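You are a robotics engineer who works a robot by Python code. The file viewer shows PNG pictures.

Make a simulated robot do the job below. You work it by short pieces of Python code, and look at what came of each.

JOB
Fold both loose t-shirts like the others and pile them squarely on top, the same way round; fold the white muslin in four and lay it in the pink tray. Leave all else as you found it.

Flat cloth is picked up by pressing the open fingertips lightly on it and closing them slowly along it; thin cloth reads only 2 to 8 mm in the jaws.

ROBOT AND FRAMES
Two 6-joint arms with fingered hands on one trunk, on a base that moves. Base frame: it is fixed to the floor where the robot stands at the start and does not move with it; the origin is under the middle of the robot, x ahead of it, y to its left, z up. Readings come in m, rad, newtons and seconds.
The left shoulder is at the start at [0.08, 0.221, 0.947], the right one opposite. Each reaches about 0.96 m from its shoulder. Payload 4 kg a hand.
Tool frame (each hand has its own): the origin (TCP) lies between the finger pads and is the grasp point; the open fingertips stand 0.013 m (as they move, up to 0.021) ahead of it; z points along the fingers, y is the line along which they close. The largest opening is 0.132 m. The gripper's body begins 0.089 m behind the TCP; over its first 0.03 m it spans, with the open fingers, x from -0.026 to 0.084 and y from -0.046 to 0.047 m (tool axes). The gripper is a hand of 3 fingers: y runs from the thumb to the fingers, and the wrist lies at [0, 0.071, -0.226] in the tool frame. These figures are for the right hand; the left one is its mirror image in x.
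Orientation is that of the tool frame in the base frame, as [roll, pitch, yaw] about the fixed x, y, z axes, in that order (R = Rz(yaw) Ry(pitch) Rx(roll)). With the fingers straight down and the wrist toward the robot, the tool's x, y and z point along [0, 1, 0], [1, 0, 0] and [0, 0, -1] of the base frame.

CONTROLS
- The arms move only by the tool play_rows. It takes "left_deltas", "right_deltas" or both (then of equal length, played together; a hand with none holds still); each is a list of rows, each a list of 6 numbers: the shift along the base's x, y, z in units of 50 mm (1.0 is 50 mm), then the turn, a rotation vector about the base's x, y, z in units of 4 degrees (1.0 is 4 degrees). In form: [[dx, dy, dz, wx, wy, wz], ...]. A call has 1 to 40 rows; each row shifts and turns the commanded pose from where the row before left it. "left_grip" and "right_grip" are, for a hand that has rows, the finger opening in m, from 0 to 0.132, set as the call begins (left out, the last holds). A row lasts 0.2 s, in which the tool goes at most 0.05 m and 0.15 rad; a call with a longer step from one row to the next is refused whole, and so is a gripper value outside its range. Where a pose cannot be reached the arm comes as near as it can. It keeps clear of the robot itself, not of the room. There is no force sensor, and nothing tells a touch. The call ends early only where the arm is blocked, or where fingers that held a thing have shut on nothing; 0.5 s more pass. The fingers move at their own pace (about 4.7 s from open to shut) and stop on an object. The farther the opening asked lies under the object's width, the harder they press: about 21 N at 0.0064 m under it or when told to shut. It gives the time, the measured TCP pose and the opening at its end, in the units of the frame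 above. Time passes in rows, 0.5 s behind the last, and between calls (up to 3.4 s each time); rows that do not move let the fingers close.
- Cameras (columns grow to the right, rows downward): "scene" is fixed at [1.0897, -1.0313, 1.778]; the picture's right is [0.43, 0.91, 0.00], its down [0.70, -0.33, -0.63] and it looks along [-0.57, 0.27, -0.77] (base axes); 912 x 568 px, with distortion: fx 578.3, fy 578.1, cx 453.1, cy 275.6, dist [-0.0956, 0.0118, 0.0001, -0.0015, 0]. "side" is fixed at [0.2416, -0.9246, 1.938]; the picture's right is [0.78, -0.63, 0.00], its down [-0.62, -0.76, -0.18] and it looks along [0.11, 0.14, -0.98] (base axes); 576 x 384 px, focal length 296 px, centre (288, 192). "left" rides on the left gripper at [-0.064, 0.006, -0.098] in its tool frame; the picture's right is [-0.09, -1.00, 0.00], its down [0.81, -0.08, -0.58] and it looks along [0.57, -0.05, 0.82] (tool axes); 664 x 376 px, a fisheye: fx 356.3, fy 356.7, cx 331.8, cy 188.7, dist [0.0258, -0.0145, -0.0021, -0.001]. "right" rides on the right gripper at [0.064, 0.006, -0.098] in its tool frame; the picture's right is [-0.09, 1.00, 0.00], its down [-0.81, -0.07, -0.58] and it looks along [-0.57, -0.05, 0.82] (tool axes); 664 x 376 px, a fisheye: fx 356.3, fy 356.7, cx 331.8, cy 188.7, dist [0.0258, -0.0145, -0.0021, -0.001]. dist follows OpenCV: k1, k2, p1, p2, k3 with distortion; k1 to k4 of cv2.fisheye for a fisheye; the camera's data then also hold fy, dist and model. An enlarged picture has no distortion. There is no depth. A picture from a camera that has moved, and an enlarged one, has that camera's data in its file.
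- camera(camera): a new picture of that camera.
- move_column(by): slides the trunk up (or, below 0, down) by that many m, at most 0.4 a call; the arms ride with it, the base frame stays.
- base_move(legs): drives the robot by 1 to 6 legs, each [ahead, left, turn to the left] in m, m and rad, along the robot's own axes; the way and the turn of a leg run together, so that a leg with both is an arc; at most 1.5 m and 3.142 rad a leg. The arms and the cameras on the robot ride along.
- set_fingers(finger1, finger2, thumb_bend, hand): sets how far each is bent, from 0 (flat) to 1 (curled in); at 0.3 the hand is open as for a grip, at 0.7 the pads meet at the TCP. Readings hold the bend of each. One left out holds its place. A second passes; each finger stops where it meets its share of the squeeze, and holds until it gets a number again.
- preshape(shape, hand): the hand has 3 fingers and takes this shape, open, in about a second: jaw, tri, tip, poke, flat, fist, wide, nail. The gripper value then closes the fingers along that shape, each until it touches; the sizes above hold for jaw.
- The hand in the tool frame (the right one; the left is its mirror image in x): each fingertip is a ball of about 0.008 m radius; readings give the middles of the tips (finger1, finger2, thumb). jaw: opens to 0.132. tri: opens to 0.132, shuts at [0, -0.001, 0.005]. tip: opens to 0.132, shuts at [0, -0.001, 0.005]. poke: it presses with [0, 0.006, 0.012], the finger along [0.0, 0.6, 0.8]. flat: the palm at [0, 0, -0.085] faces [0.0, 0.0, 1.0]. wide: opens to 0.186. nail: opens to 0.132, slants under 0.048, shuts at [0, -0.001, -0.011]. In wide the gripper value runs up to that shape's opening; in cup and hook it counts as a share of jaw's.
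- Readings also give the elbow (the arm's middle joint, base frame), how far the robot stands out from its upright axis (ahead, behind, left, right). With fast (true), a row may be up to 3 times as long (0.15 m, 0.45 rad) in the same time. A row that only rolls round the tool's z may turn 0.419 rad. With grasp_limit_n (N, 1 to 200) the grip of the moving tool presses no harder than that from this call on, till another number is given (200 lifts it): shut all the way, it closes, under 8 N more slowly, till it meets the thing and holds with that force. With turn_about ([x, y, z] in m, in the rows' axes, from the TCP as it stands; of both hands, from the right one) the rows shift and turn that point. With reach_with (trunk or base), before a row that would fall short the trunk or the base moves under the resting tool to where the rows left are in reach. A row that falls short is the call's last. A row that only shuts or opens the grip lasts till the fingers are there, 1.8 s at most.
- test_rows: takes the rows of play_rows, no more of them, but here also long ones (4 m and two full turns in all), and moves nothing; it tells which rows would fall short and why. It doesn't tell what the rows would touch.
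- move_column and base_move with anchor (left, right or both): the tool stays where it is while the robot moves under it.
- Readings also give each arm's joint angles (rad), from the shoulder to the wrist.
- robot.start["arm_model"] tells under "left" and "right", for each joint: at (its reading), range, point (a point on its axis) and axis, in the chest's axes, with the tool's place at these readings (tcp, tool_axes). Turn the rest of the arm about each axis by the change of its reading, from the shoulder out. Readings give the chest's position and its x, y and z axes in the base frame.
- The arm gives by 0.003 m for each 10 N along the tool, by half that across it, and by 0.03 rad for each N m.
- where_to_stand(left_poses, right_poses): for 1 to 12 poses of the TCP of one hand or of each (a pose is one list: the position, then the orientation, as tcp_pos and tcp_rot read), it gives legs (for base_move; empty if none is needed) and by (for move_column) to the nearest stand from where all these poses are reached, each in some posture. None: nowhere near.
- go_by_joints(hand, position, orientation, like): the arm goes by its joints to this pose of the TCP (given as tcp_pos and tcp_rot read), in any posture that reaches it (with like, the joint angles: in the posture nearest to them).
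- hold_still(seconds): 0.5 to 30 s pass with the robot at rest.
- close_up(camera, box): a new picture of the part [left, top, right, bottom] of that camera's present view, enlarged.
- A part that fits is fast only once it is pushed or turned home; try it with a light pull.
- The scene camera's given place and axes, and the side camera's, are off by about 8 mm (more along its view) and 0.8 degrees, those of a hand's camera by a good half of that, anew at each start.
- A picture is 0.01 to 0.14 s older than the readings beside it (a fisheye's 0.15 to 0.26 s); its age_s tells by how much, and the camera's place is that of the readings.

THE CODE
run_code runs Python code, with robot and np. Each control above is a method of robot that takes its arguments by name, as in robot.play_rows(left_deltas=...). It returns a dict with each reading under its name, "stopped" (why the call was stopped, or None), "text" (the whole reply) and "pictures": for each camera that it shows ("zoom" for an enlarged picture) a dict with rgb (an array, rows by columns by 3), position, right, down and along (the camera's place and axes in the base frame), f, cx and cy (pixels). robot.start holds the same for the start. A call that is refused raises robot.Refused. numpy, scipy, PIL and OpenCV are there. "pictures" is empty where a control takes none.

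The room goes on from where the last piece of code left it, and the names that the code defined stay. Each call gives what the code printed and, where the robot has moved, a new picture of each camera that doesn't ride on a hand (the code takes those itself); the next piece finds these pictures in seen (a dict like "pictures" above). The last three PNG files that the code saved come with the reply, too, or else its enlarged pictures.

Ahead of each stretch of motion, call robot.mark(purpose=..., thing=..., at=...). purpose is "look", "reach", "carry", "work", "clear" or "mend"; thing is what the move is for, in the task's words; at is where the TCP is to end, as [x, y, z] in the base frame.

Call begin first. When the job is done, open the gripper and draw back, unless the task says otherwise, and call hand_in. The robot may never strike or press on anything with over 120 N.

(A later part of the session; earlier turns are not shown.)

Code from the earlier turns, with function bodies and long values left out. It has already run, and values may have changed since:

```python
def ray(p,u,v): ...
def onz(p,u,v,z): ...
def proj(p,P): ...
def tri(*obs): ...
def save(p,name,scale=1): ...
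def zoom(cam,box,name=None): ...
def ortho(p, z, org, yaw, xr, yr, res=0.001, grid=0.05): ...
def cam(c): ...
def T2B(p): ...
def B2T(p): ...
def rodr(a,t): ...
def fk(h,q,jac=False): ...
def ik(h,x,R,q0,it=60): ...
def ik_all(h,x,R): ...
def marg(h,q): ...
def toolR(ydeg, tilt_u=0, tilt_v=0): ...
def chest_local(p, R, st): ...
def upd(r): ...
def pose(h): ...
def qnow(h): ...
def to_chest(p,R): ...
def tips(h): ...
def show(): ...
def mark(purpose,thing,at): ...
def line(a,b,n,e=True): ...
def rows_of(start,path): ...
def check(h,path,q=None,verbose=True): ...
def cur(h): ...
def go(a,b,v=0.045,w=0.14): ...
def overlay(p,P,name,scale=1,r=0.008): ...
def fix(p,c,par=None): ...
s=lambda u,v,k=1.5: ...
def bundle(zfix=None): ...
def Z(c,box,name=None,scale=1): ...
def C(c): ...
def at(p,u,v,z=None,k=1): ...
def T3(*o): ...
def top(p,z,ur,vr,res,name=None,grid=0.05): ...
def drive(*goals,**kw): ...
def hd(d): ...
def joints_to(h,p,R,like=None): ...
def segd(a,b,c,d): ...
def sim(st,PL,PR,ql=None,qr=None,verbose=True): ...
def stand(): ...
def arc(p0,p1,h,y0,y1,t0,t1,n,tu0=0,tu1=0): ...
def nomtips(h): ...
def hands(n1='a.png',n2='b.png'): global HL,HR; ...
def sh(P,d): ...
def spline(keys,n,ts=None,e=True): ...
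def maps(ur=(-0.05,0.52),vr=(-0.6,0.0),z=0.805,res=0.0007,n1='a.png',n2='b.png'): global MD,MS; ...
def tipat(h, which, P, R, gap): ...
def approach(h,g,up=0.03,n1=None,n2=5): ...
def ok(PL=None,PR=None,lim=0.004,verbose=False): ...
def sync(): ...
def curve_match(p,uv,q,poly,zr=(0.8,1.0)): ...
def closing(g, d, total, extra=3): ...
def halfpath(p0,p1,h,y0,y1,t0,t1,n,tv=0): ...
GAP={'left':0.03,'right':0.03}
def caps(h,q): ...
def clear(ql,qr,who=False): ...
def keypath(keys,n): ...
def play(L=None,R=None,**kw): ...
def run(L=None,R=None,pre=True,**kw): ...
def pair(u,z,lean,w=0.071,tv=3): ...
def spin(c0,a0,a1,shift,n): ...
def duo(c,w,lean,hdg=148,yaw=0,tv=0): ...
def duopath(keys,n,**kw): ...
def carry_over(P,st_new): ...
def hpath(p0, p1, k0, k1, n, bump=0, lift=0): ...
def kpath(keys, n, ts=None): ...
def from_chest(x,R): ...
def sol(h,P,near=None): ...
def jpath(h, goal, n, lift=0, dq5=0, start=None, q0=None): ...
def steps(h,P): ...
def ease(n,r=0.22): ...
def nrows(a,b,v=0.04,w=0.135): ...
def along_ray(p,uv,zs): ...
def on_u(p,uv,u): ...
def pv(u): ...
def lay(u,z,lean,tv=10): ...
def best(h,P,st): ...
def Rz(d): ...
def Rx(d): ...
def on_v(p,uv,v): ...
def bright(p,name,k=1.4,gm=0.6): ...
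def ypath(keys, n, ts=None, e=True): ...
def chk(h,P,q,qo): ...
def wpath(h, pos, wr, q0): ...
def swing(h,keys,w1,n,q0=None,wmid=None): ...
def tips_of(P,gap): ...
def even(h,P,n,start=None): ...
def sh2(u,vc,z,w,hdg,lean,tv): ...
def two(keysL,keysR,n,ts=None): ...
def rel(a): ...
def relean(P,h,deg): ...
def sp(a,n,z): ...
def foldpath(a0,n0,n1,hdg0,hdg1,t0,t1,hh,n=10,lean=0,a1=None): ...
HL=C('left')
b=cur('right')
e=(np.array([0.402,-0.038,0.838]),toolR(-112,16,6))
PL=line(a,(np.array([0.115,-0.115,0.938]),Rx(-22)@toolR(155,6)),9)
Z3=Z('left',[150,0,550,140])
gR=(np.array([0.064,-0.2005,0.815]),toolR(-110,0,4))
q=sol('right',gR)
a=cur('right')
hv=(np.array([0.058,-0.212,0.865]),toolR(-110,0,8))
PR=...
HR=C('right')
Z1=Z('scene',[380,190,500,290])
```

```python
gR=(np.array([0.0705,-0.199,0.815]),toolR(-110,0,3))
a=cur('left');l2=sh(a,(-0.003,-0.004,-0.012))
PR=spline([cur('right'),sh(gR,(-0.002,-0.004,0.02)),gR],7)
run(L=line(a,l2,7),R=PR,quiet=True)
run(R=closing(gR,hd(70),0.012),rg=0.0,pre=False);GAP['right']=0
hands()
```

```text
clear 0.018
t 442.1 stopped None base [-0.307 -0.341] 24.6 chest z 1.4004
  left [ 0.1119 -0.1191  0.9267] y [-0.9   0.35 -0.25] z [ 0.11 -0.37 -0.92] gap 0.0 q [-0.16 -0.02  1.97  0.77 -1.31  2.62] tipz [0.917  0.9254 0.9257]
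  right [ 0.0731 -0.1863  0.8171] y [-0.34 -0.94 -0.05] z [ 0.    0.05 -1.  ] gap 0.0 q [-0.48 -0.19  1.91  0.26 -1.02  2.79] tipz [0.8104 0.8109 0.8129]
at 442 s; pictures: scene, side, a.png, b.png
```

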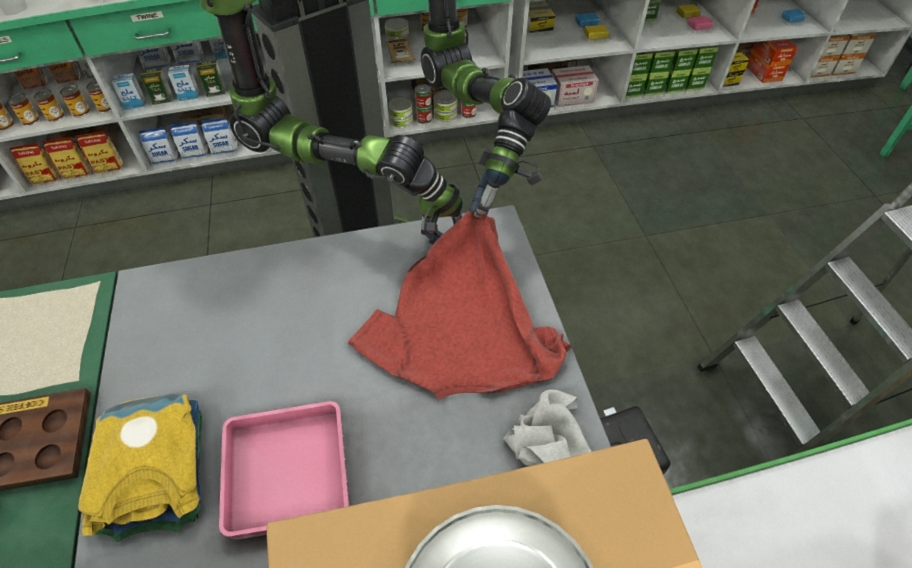

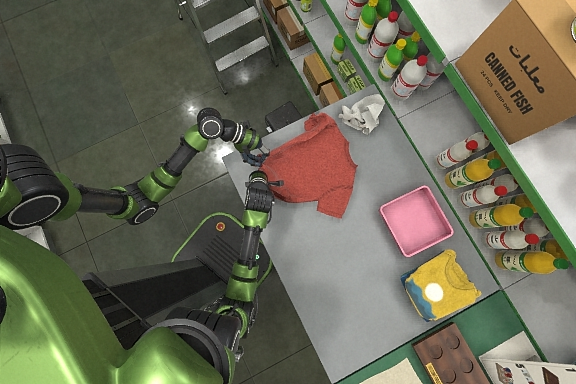

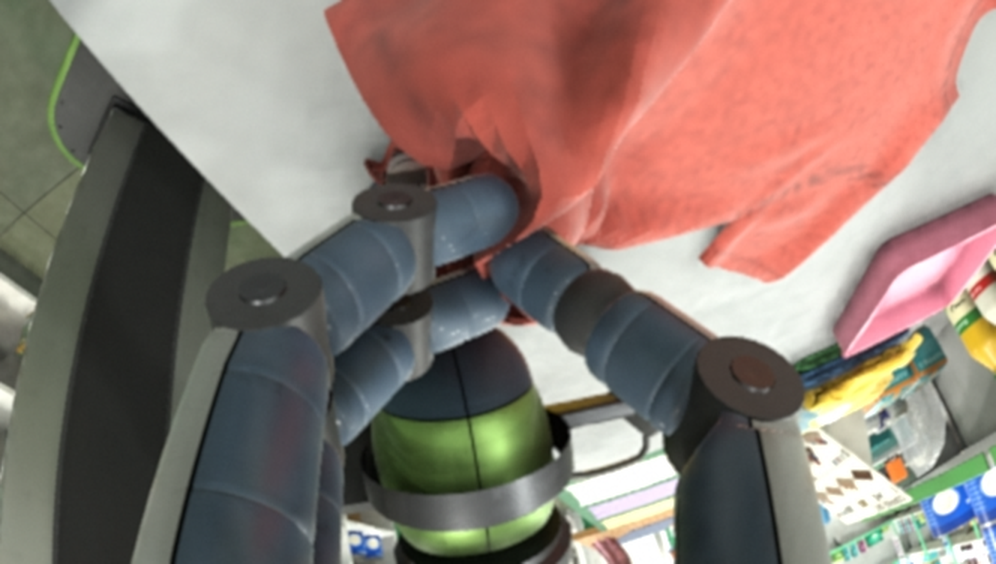

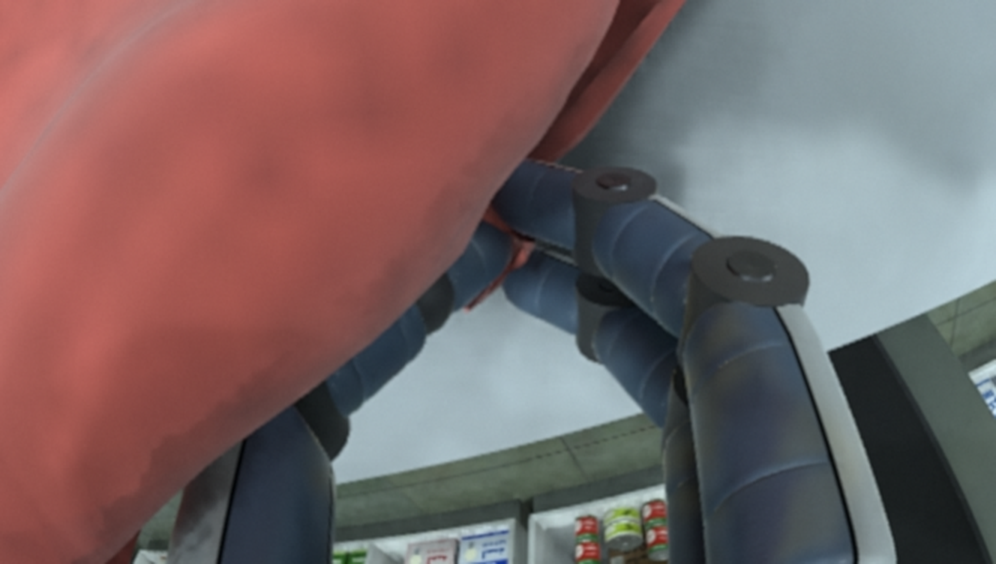

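```python
a=cur('left')[0];b=cur('right')[0]
kL=[(*a,0,-22,155,6),(0.106,-0.121,0.925,0,-22,155,6),(0.085,-0.150,0.897,0,-22,154,6),(0.058,-0.195,0.858,0,-20,152,6)]
kR=[(*b,0,3,-110,0),(0.088,-0.262,0.845,0,10,-98,0),(0.078,-0.312,0.845,0,10,-86,2),(0.058,-0.365,0.836,0,10,-78,4)]
PL,PR=two(kL,kR,16,[0,1.2,2,3])
print(np.round([np.linalg.norm(x[0]-y[0]) for x,y in zip(PL,PR)],3),ok(PL,PR,verbose=True))
mark('mend','red t-shirt',(0.035,-0.408,0.824))
run(L=PL,R=PR)
maps(ur=(-0.03,0.56),vr=(-0.56,0.04),z=0.805,res=0.0006);Z3=Z('left',[100,0,550,160]);bright(Z3,'c.png',1.3,0.8)
```

```text
left [-0.36 -0.21  1.96  0.71 -1.31  2.57] [-0.16 -0.01  1.98  0.77 -1.05  2.62]
right [-0.46 -0.48  1.91  0.29 -1.57  1.56] [ 0.24 -0.19  2.15  0.86 -1.01  2.75]
clear 0.022
[0.135 0.135 0.136 0.14  0.147 0.156 0.166 0.171 0.171 0.17  0.171 0.172 0.172 0.172 0.172 0.171] True
clear 0.022
t 446.1 stopped None base [-0.307 -0.341] 24.6 chest z 1.4004
  left [ 0.0576 -0.1953  0.8586] y [-0.88  0.41 -0.25] z [ 0.11 -0.34 -0.93] gap 0.0 q [-0.36 -0.22  1.98  0.71 -1.05  2.57] tipz [0.8493 0.856  0.8575]
  right [ 0.0562 -0.364   0.8366] y [ 0.21 -0.97 -0.16] z [ 0.07  0.18 -0.98] gap 0.0 q [ 0.24 -0.49  2.16  0.86 -1.56  1.56] tipz [0.8321 0.8286 0.8323]
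at 446 s; pictures: scene, side, a.png, b.png, c.png
```

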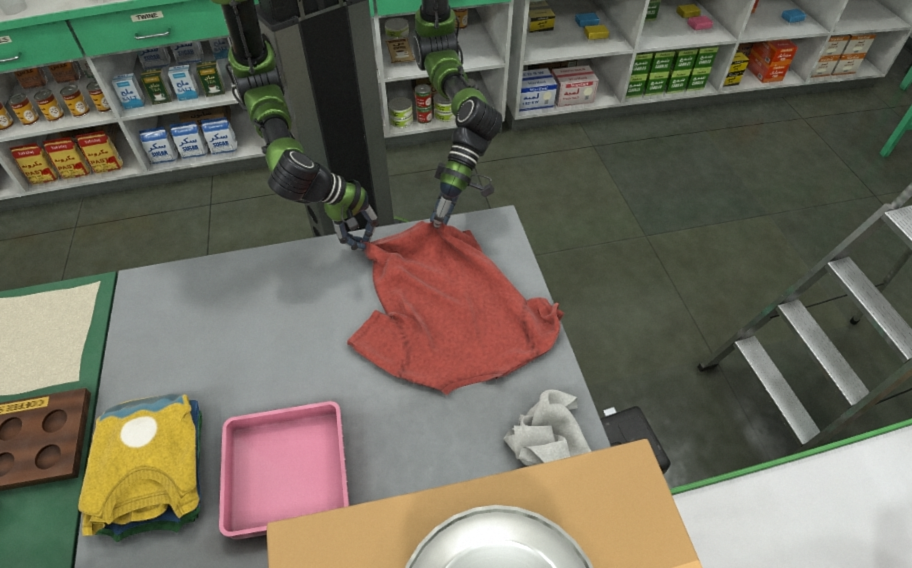

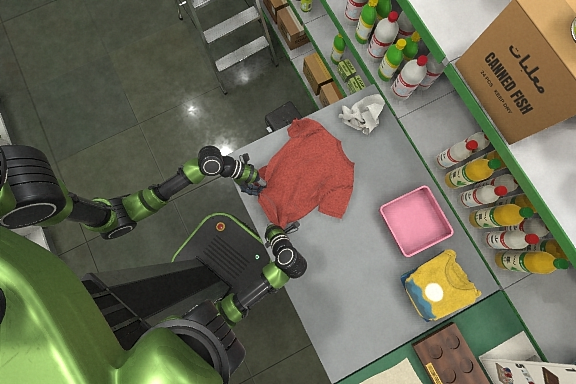

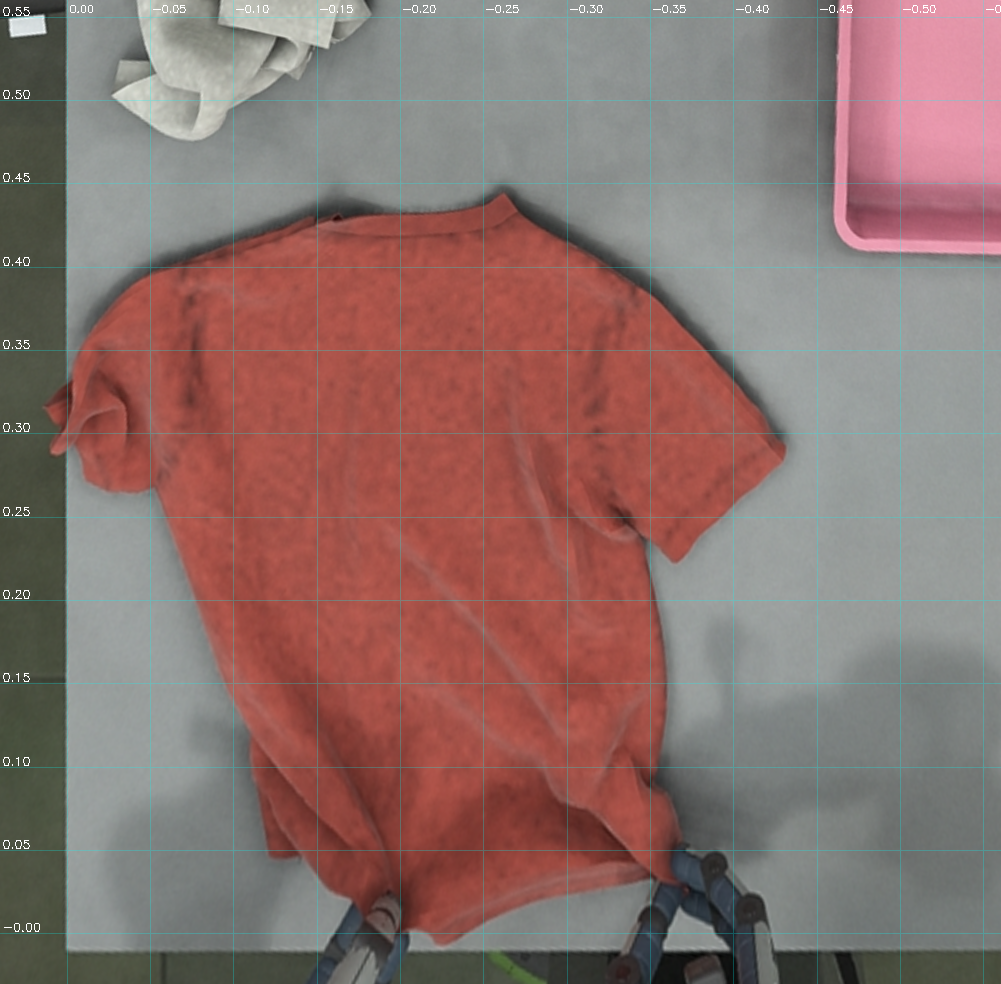

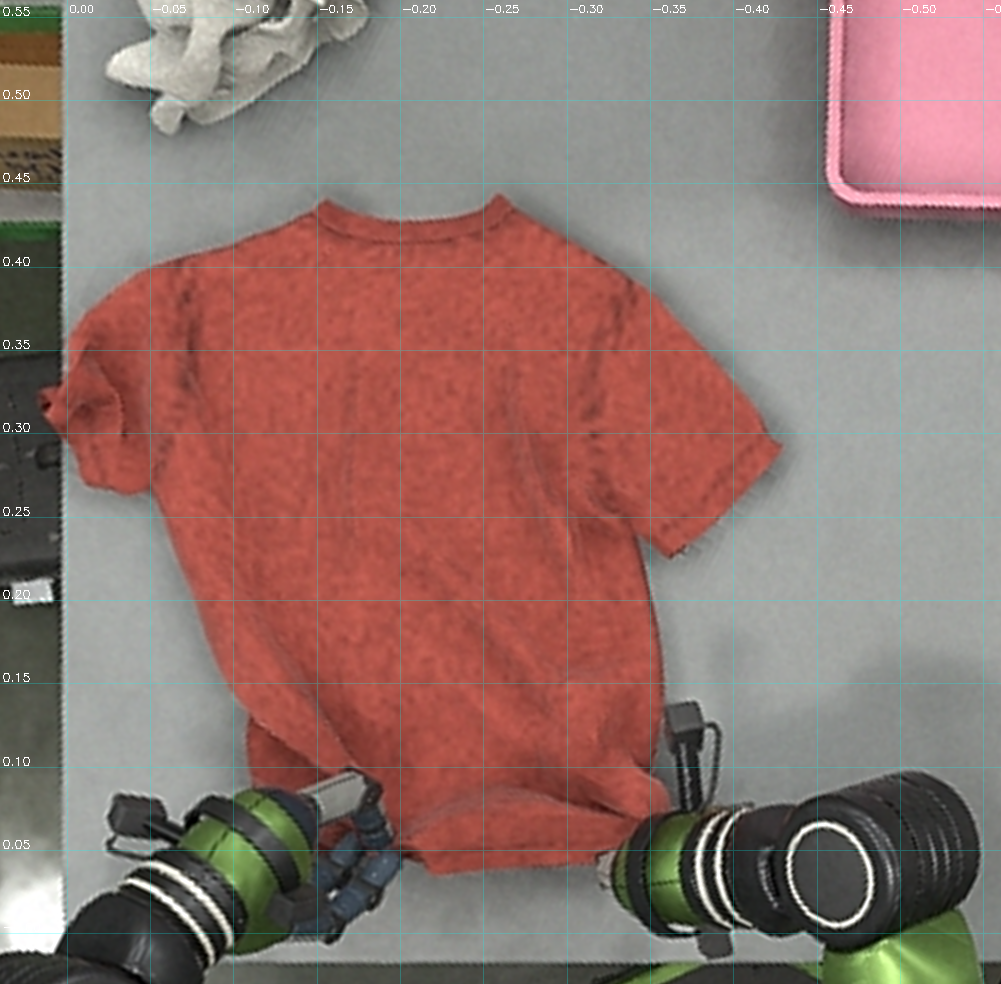

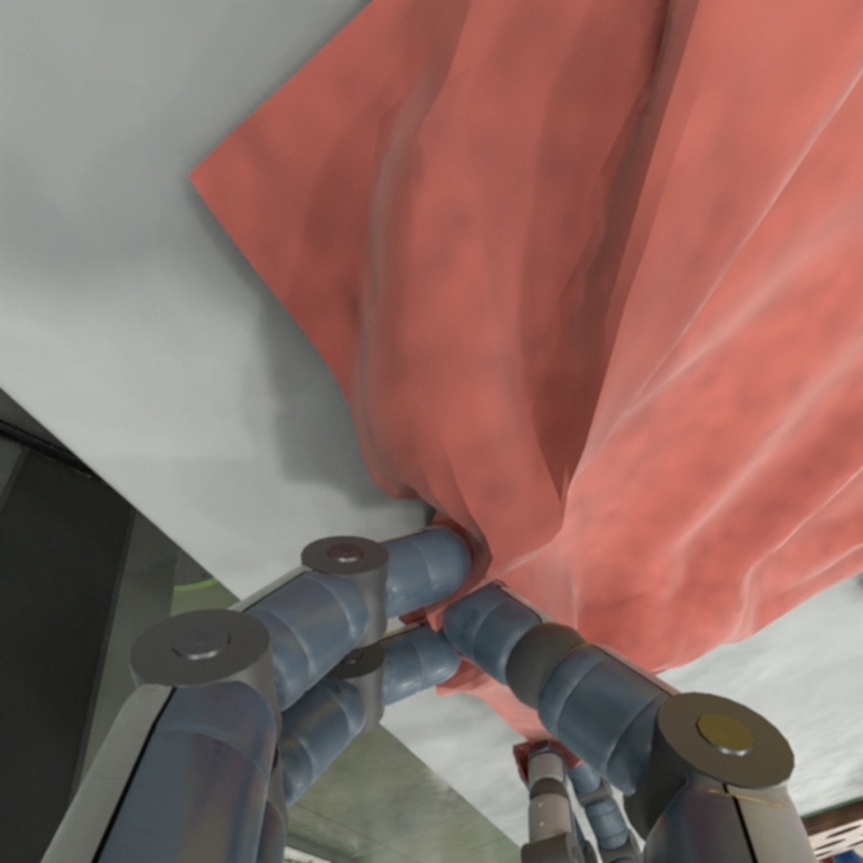

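```python
a=cur('left');b=cur('right')
eL=(np.array([0.034,-0.213,0.826]),Rx(-8)@toolR(148,6));eR=(np.array([0.030,-0.388,0.823]),Rx(6)@toolR(-80,2))
PL=line(a,eL,7);PR=line(b,eR,7)
print(ok(PL,PR,verbose=True))
run(L=PL,R=PR,quiet=True)
GAP['left']=GAP['right']=0.03
PL=[sh(eL,hd(148)*d+[0,0,z]) for d,z in((0.002,0),(0.005,0.001),(0.008,0.002),(0.011,0.004),(0.013,0.01),(0.014,0.025),(0.014,0.045),(0.014,0.06))]
PR=[sh(eR,hd(-80)*d+[0,0,z]) for d,z in((0.002,0),(0.005,0.001),(0.008,0.002),(0.011,0.004),(0.013,0.01),(0.014,0.025),(0.014,0.045),(0.014,0.06))]
mark('clear','red t-shirt',PR[-1][0])
run(L=PL,R=PR,lg=0.03,rg=0.03)
maps(ur=(-0.05,0.54),vr=(-0.56,0.04),z=0.805,res=0.0006);HL=C('left');HR=C('right');save(np.concatenate([HL['rgb'],HR['rgb']],0),'c.png',1.3)
```

```text
left [-0.56 -0.27  1.97  0.45 -1.05  2.57] [-0.38 -0.22  1.97  0.69 -0.95  2.62]
right [ 0.24 -0.55  2.15  0.8  -1.57  1.57] [ 0.26 -0.49  2.17  0.85 -1.57  1.57]
clear 0.104
True
Traceback (most recent call last):
  File "code151", line 5, in <module>
    run(L=PL,R=PR,quiet=True)
    ~~~^^^^^^^^^^^^^^^^^^^^^^
  File "code57", line 15, in run
    assert t.startswith('every row is in reach'),t[:700]
           ~~~~~~~~~~~~^^^^^^^^^^^^^^^^^^^^^^^^^
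AssertionError: right hand would fall short: row 3, 4, 5, 6 (row 3: the arm would meet the robot's body; short by 0.007 m and 0.017 rad; the last pose is in reach with the trunk moved by 0.15 m; with reach_with the robot looks for a place from which the rows are in reach)
left fingertips at the last pose, as now bent (base frame): [[0.255, -0.692, 0.82], [0.239, -0.71, 0.823], [0.255, -0.708, 0.825]]
right fingertips at the last pose, as now bent (base frame): [[0.221, -0.881, 0.818], [0.198, -0.879, 0.816], [0.21, -0.868, 0.819]]
at 446 s; pictures: scene, side
```

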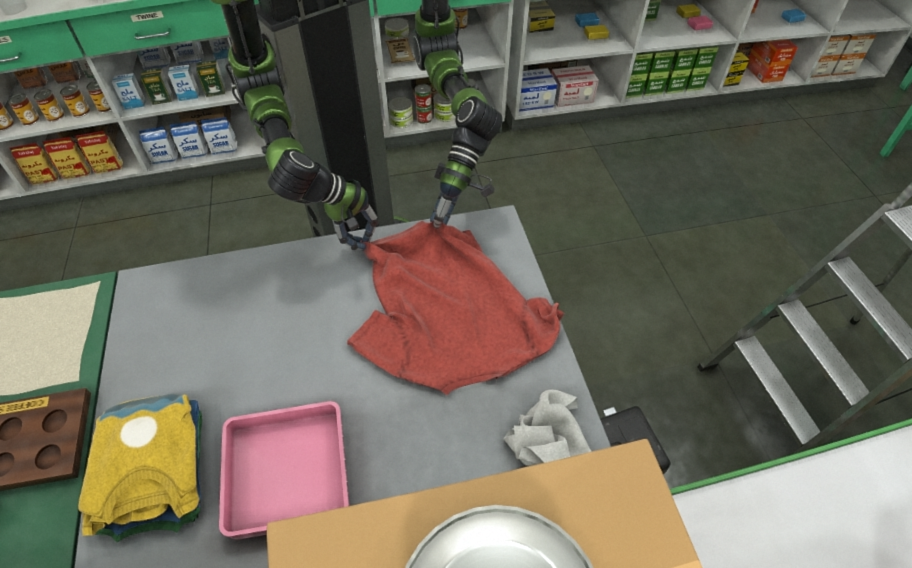

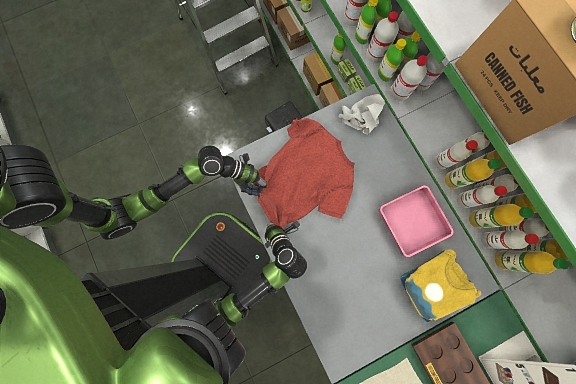

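```python
a=cur('left');b=cur('right')
for ln,tv,hg in((-6,2,-85),(-12,0,-90),(-12,-6,-95)):
    eR=(np.array([0.032,-0.386,0.823]),Rx(tv)@toolR(hg,ln));PR=line(b,eR,7)
    PR2=[sh(eR,hd(hg)*d+[k,0,z]) for d,z,k in((0.002,0,0),(0.005,0.001,0),(0.008,0.002,0),(0.011,0.004,0),(0.013,0.01,0.001),(0.014,0.025,0.006),(0.014,0.045,0.018),(0.014,0.06,0.035))]
    t=robot.test_rows(right_deltas=rows_of(b,PR+PR2))['text'];print(t[:120])
    if t.startswith('every') and ok(None,PR+PR2): break
PL=line(a,eL,7)
run(L=PL,R=PR,quiet=True)
GAP['left']=GAP['right']=0.03
PL=[sh(eL,hd(148)*d+[0,0,z]) for d,z in((0.002,0),(0.005,0.001),(0.008,0.002),(0.011,0.004),(0.013,0.01),(0.014,0.025),(0.014,0.045),(0.014,0.06))]
mark('clear','red t-shirt',PR2[-1][0])
run(L=PL,R=PR2,lg=0.03,rg=0.03)
maps(ur=(-0.05,0.54),vr=(-0.56,0.04),z=0.805,res=0.0006);HL=C('left');HR=C('right');save(np.concatenate([HL['rgb'],HR['rgb']],0),'c.png',1.3)
```

```text
right hand would fall short: row 12, 13 (row 12: the arm would meet the robot's body; short by 0.006 m and 0.0 rad; anot
every row is in reach
right fingertips at the last pose, as now bent (base frame): [[0.252, -0.902, 0.876], [0.229, -0.8
t 450.7 stopped None base [-0.307 -0.341] 24.6 chest z 1.4004
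  left [ 0.0219 -0.2056  0.8867] y [-0.84  0.51 -0.16] z [ 0.11 -0.14 -0.98] gap 0.0311 q [-0.54 -0.29  2.17  0.42 -1.12  2.69] tipz [0.877  0.8786 0.8867]
  right [ 0.0655 -0.4001  0.8835] y [-0. -1. -0.] z [-0.21  0.   -0.98] gap 0.0311 q [ 0.28 -0.31  2.21  0.76 -1.87  2.05] tipz [0.8764 0.8805 0.8793]
at 451 s; pictures: scene, side, a.png, b.png, c.png
```

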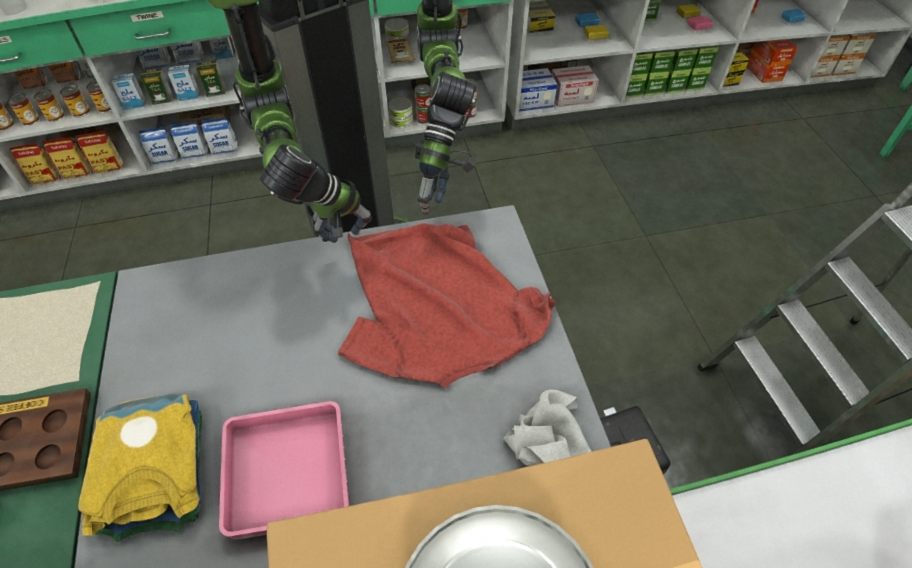

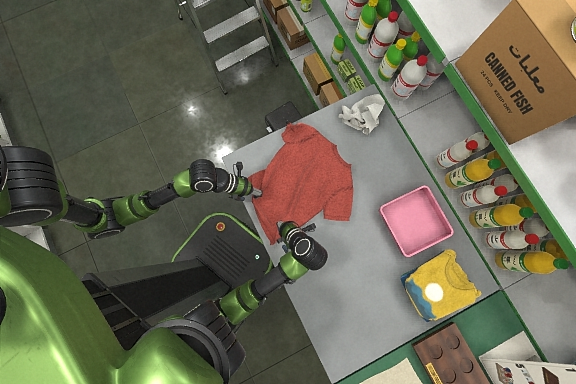

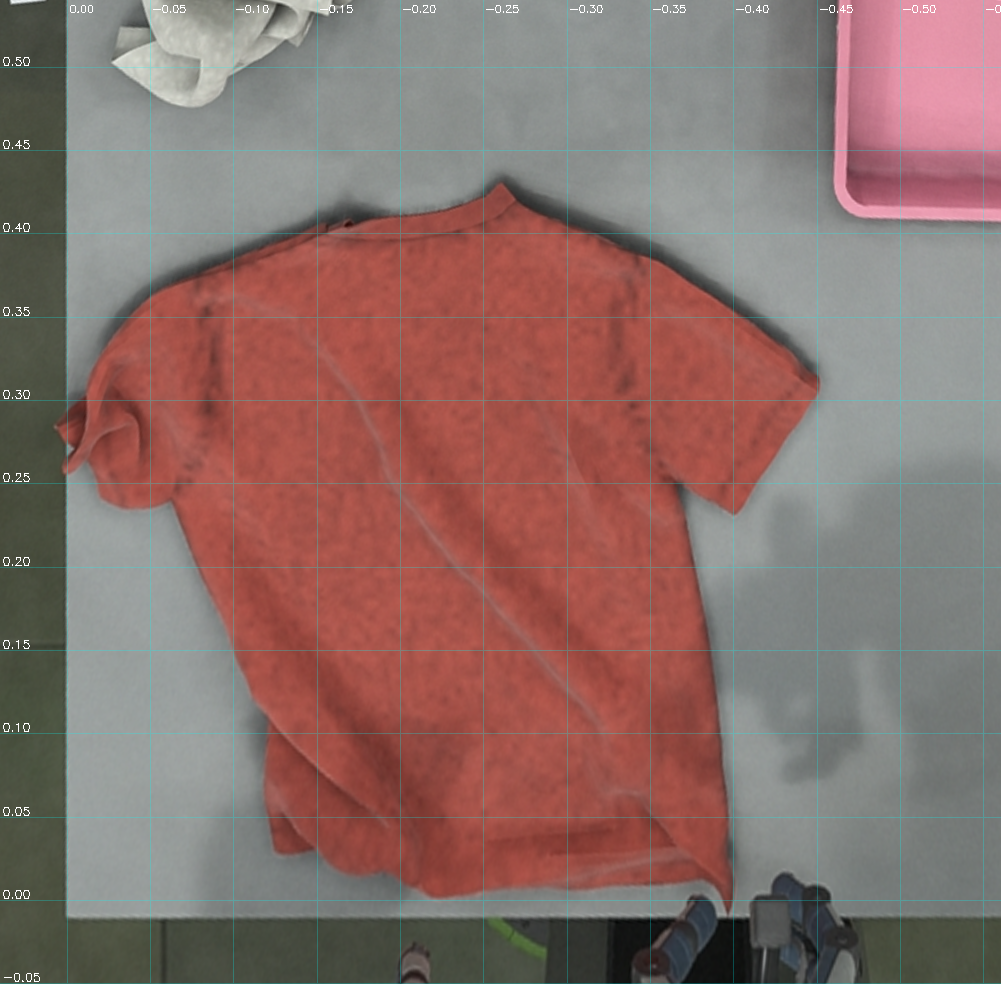

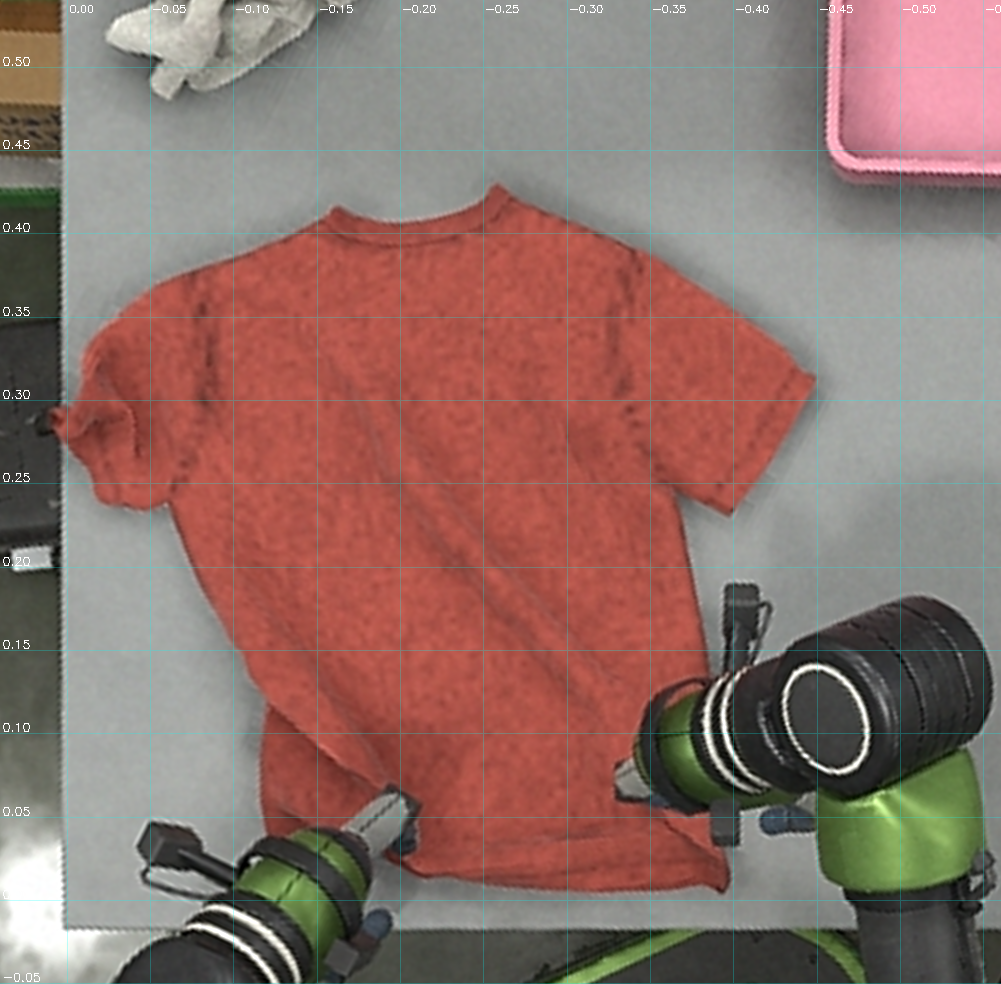

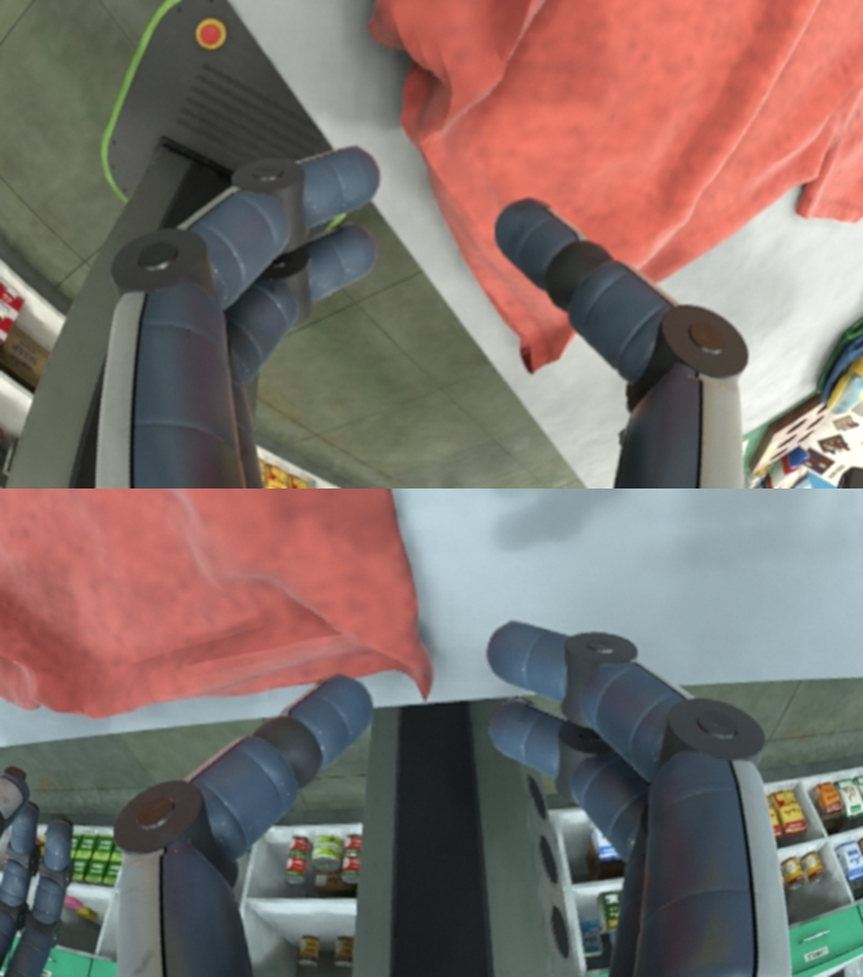

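```python
Z3=Z('left',[150,0,450,100]);bright(Z3,'a.png',1.4,1.1)
Z1=Z('scene',[425,210,500,270],'b.png',1.2);Z4=Z('scene',[505,275,575,345],'c.png',1.2)
```

```text
at 451 s; pictures: a.png, b.png, c.png
```

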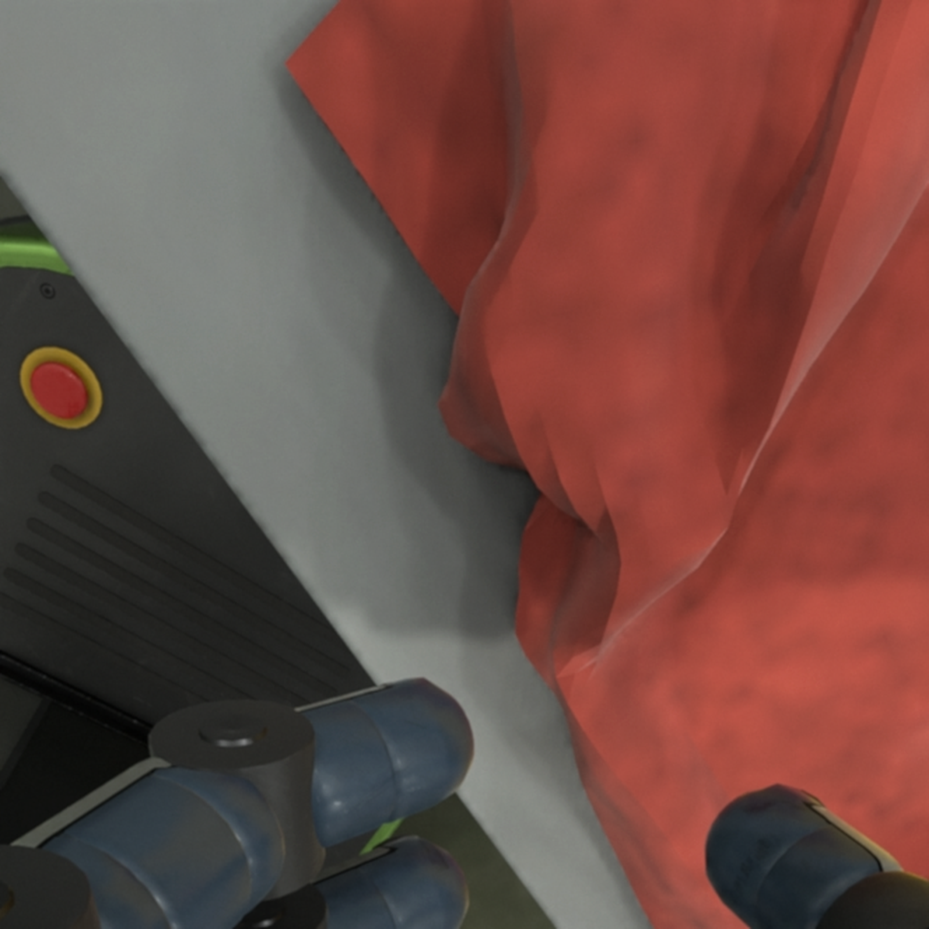

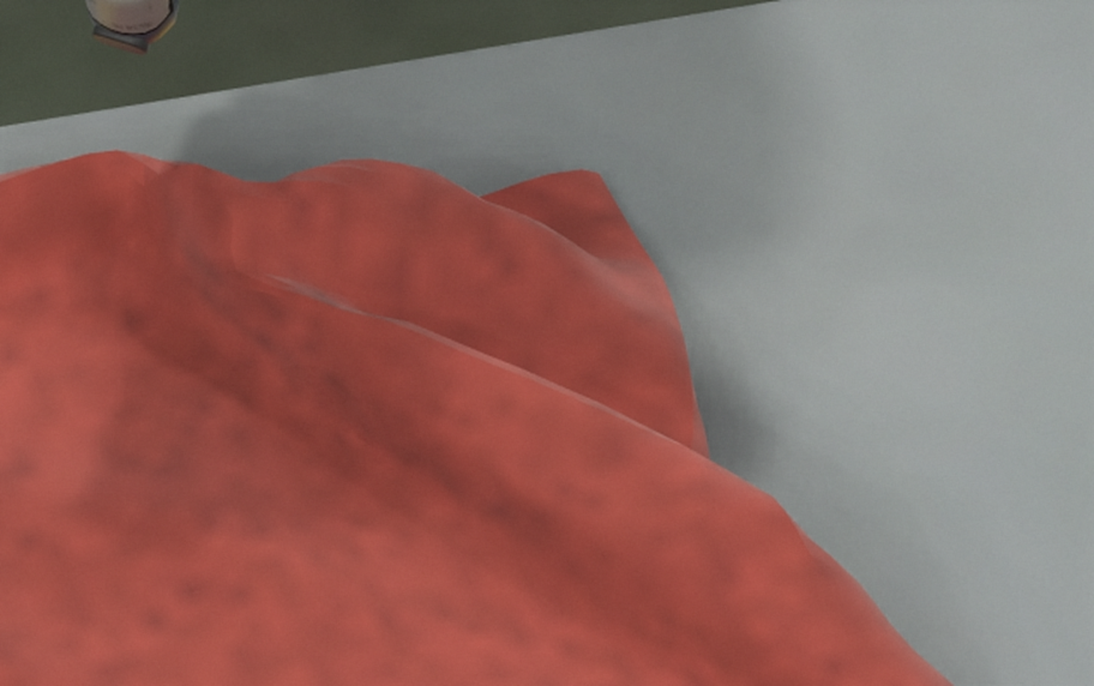

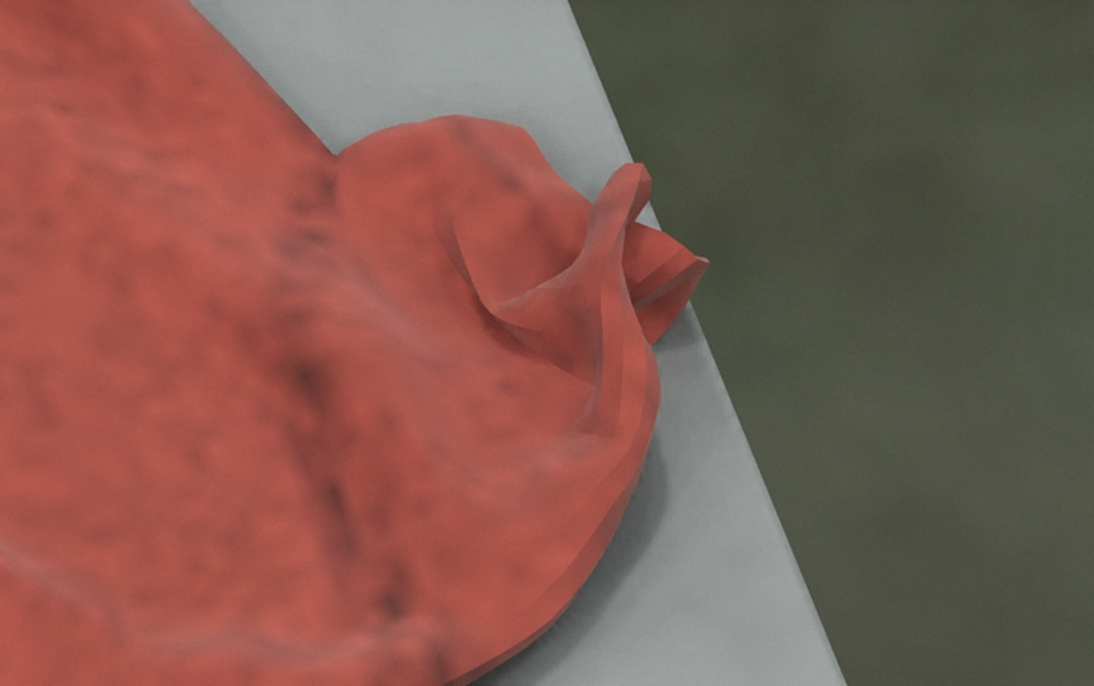

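```python
print('corner',T3((Z3,*s(287,65,1.4)),(Z1,*s(600,175,1.2))))
for uv in((500,0),(520,180),(460,315),(440,405)): print(uv,along_ray(Z3,s(*uv,1.4),[0.805,0.815,0.825]))
Z5=Z('side',[272,115,322,160],'a.png',1.6)
for uv in((637,165),(615,300),(625,400),(708,262),(497,315)): print(uv,along_ray(Z4,s(*uv,1.2),[0.81,0.825,0.84,0.855]),np.round(proj(Z5,T2B(along_ray(Z4,s(*uv,1.2),[0.81,0.825,0.84,0.855])))*1.6).tolist())
```

```text
corner (array([ 0.0297, -0.1234,  0.8041]), 0.0002)
(500, 0) [[0.059, -0.13, 0.805], [0.058, -0.13, 0.815], [0.057, -0.131, 0.825]]
(520, 180) [[0.052, -0.149, 0.805], [0.052, -0.148, 0.815], [0.051, -0.147, 0.825]]
(460, 315) [[0.036, -0.159, 0.805], [0.036, -0.158, 0.815], [0.036, -0.157, 0.825]]
(440, 405) [[0.026, -0.169, 0.805], [0.027, -0.167, 0.815], [0.028, -0.165, 0.825]]
(637, 165) [[0.26, -0.001, 0.81], [0.271, -0.006, 0.825], [0.281, -0.011, 0.84], [0.291, -0.017, 0.855]] [[277.0, 171.0], [317.0, 149.0], [355.0, 128.0], [396.0, 109.0]]
(615, 300) [[0.294, -0.016, 0.81], [0.303, -0.022, 0.825], [0.313, -0.027, 0.84], [0.323, -0.032, 0.855]] [[402.0, 164.0], [440.0, 148.0], [479.0, 127.0], [520.0, 105.0]]
(625, 400) [[0.318, -0.023, 0.81], [0.328, -0.028, 0.825], [0.337, -0.033, 0.84], [0.347, -0.038, 0.855]] [[485.0, 149.0], [525.0, 128.0], [563.0, 108.0], [604.0, 87.0]]
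(708, 262) [[0.288, 0.006, 0.81], [0.298, 0.0, 0.825], [0.308, -0.005, 0.84], [0.318, -0.011, 0.855]] [[350.0, 111.0], [390.0, 92.0], [429.0, 70.0], [471.0, 51.0]]
(497, 315) [[0.292, -0.042, 0.81], [0.302, -0.047, 0.825], [0.311, -0.052, 0.84], [0.321, -0.057, 0.855]] [[437.0, 241.0], [476.0, 221.0], [513.0, 203.0], [554.0, 182.0]]
at 451 s; pictures: a.png
```

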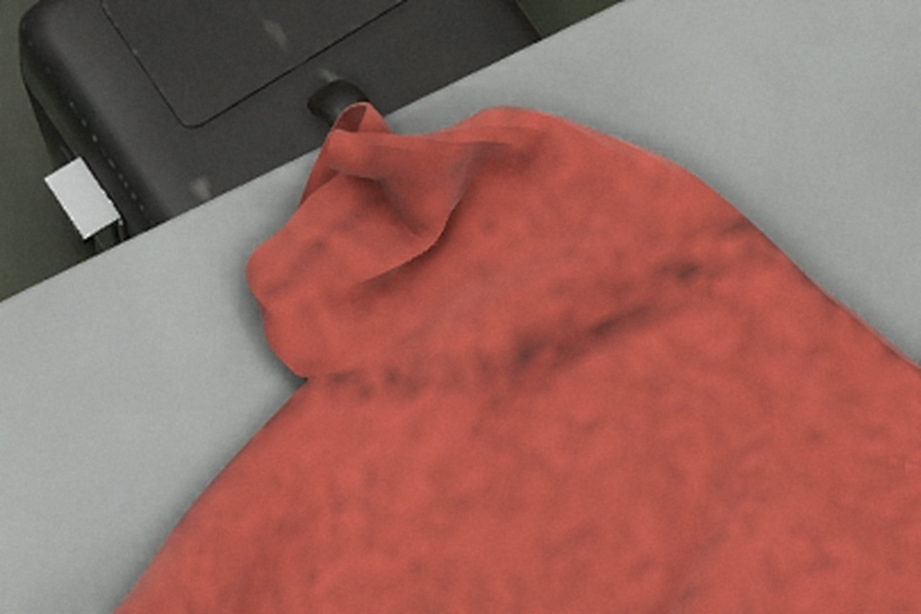

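```python
gL=tipat('left','thumb',(0.0405,-0.143,0.8108),toolR(86,3),0.022);print(gL[0])
gR=(np.array([0.293,-0.0185,0.825]),toolR(-113,8,0))
a=cur('left');b=cur('right')
pL=sh(gL,(0,0.003,0.03));pR=sh(gR,(0,0,0.04))
PL=line(a,pL,15);PR=even('right',spline([b,(np.array([0.20,-0.24,0.915]),toolR(-102,0,0)),pR],40,e=False),15)
print(steps('left',PL),steps('right',PR),ok(PL,PR,verbose=True))
mark('reach','red t-shirt',gR[0]);GAP['left']=0.022
run(L=PL,R=PR,lg=0.022,rg=0.032)
HL=C('left');overlay(HL,T2B(tips_of(gL,0.022)-[0,0,0.004]),'a.png',1.5);HR=C('right');overlay(HR,T2B(tips_of(gR,0.032)),'b.png',1.5)
```

```text
[ 0.04167341 -0.12304872  0.81506726]
left [-0.53 -0.28  1.84  0.44 -1.87  1.52] [-0.27 -0.03  2.16  0.75 -1.13  2.65]
right [-0.42 -0.29  1.09  0.16 -1.85  2.07] [ 0.26  0.54  2.19  0.76 -0.89  2.72]
clear 0.063
(np.float64(0.008), np.float64(0.09)) (np.float64(0.038), np.float64(0.053)) True
t 455.1 stopped None base [-0.307 -0.341] 24.6 chest z 1.4004
  left [ 0.0409 -0.12    0.845 ] y [ 0.07  1.   -0.  ] z [ 0.05 -0.   -1.  ] gap 0.0224 q [-0.27 -0.04  1.86  0.72 -1.87  1.52] tipz [0.8405 0.8394 0.841 ]
  right [ 0.2911 -0.0183  0.8648] y [-0.39 -0.92 -0.05] z [ 0.14 -0.   -0.99] gap 0.0329 q [-0.42  0.53  1.12  0.15 -0.9   2.74] tipz [0.8602 0.8568 0.8628]
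[[448.2, 149.6], [444.7, 226.2], [583.0, 202.0]]
[[586.2, 212.3], [584.7, 136.6], [417.4, 191.7]]
at 455 s; pictures: scene, side, a.png, b.png
```

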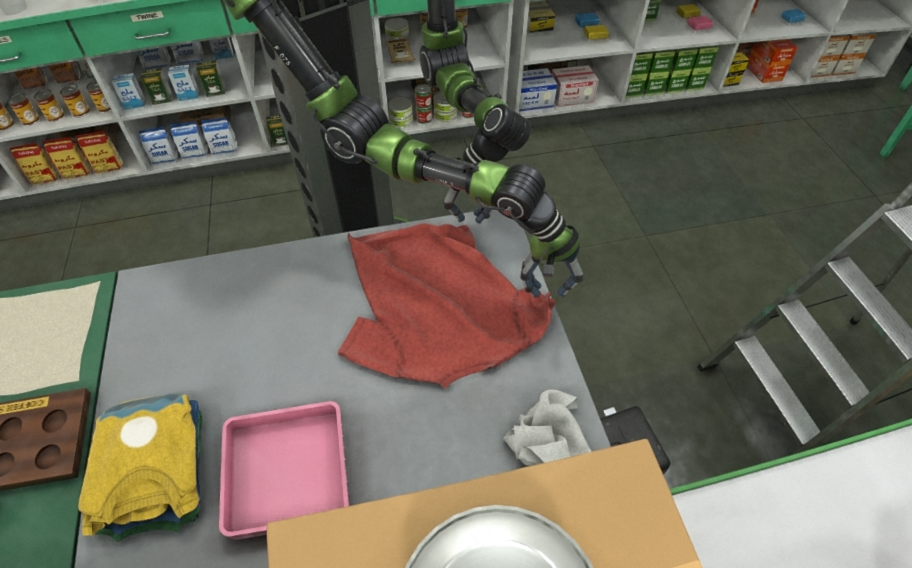

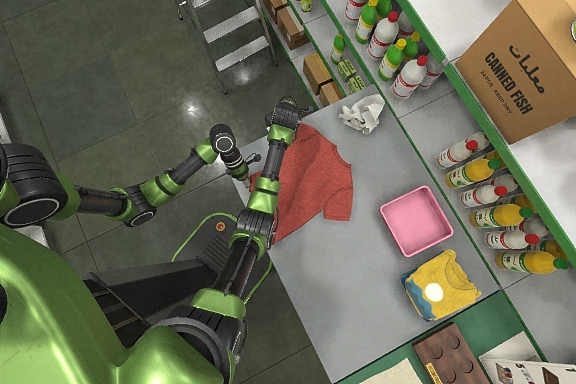

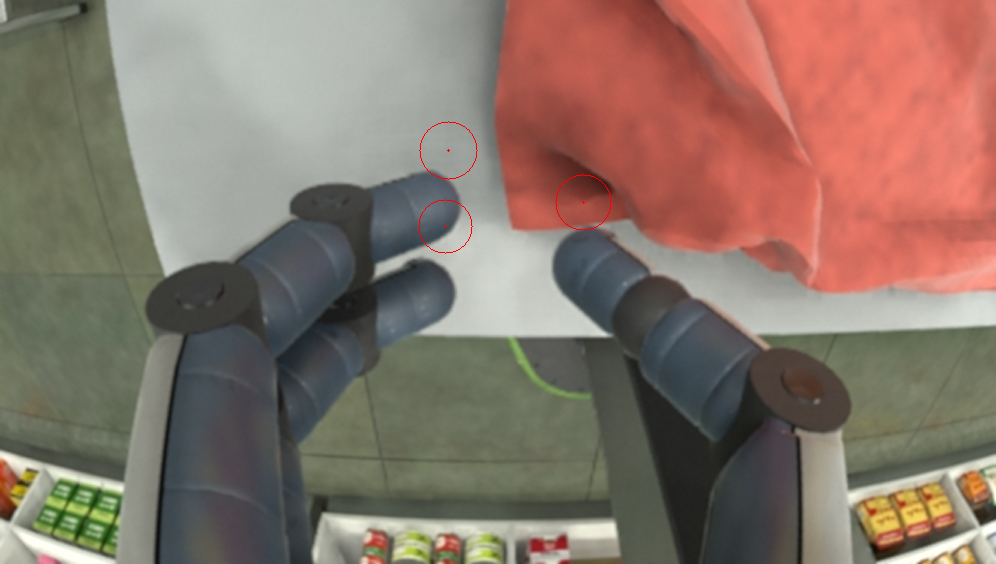

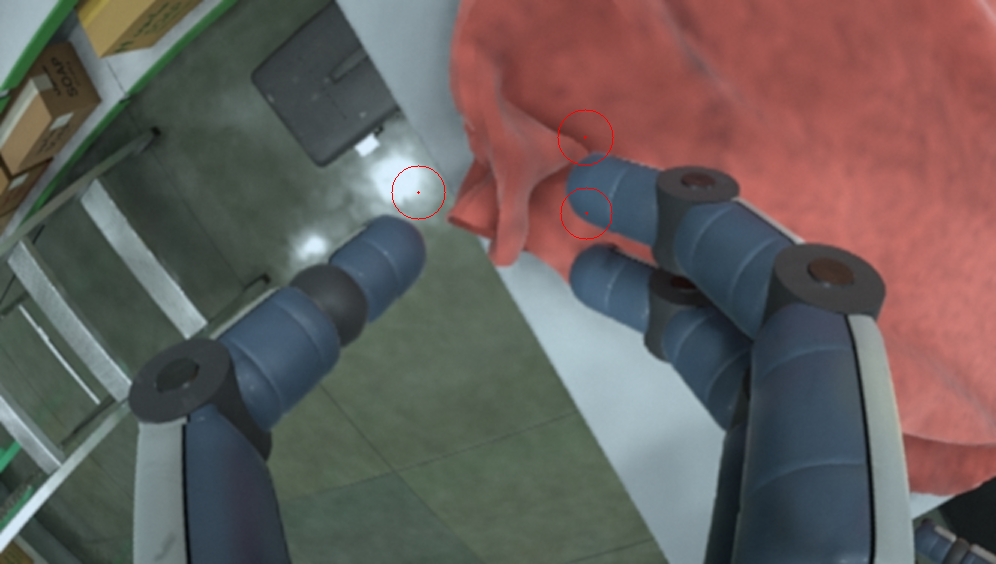

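```python
gL=sh(gL,(0.004,-0.007,0));gR=sh(gR,(-0.003,0.002,0.001))
run(L=line(cur('left'),gL,5),R=line(cur('right'),gR,5),quiet=True)
PL=closing(gL,hd(86-180),0.008,6);PR=[gR]*len(PL)
run(L=PL,R=PR,lg=0.0,rg=0.0,pre=False,quiet=True);GAP['left']=GAP['right']=0
a=cur('left');b=cur('right')
eL=(np.array([0.022,-0.088,0.842]),toolR(90,3,-12));eR=(np.array([0.315,-0.018,0.868]),toolR(-105,8,0))
PL=spline([a,(np.array([0.038,-0.122,0.836]),toolR(88,3,-6)),eL],8);PR=spline([b,(np.array([0.298,-0.014,0.853]),toolR(-110,8,0)),eR],8)
mark('work','red t-shirt',eL[0])
run(L=PL,R=PR)
maps(ur=(-0.05,0.54),vr=(-0.56,0.04),z=0.805,res=0.0006);HL=C('left');HR=C('right');save(np.concatenate([HL['rgb'],HR['rgb']],0),'c.png',1.3)
```

```text
t 461.2 stopped None base [-0.307 -0.341] 24.6 chest z 1.4004
  left [ 0.0213 -0.0886  0.8416] y [ 0.01  0.98 -0.21] z [ 0.05 -0.21 -0.98] gap 0.0 q [-0.05 -0.05  1.81  0.92 -1.95  1.44] tipz [0.8371 0.8347 0.8399]
  right [ 0.314  -0.0174  0.8678] y [-0.26 -0.97 -0.03] z [ 0.14 -0.   -0.99] gap 0.0 q [-0.38  0.6   1.02  0.29 -0.93  2.5 ] tipz [0.863  0.8591 0.8638]
at 464 s; pictures: scene, side, a.png, b.png, c.png
```

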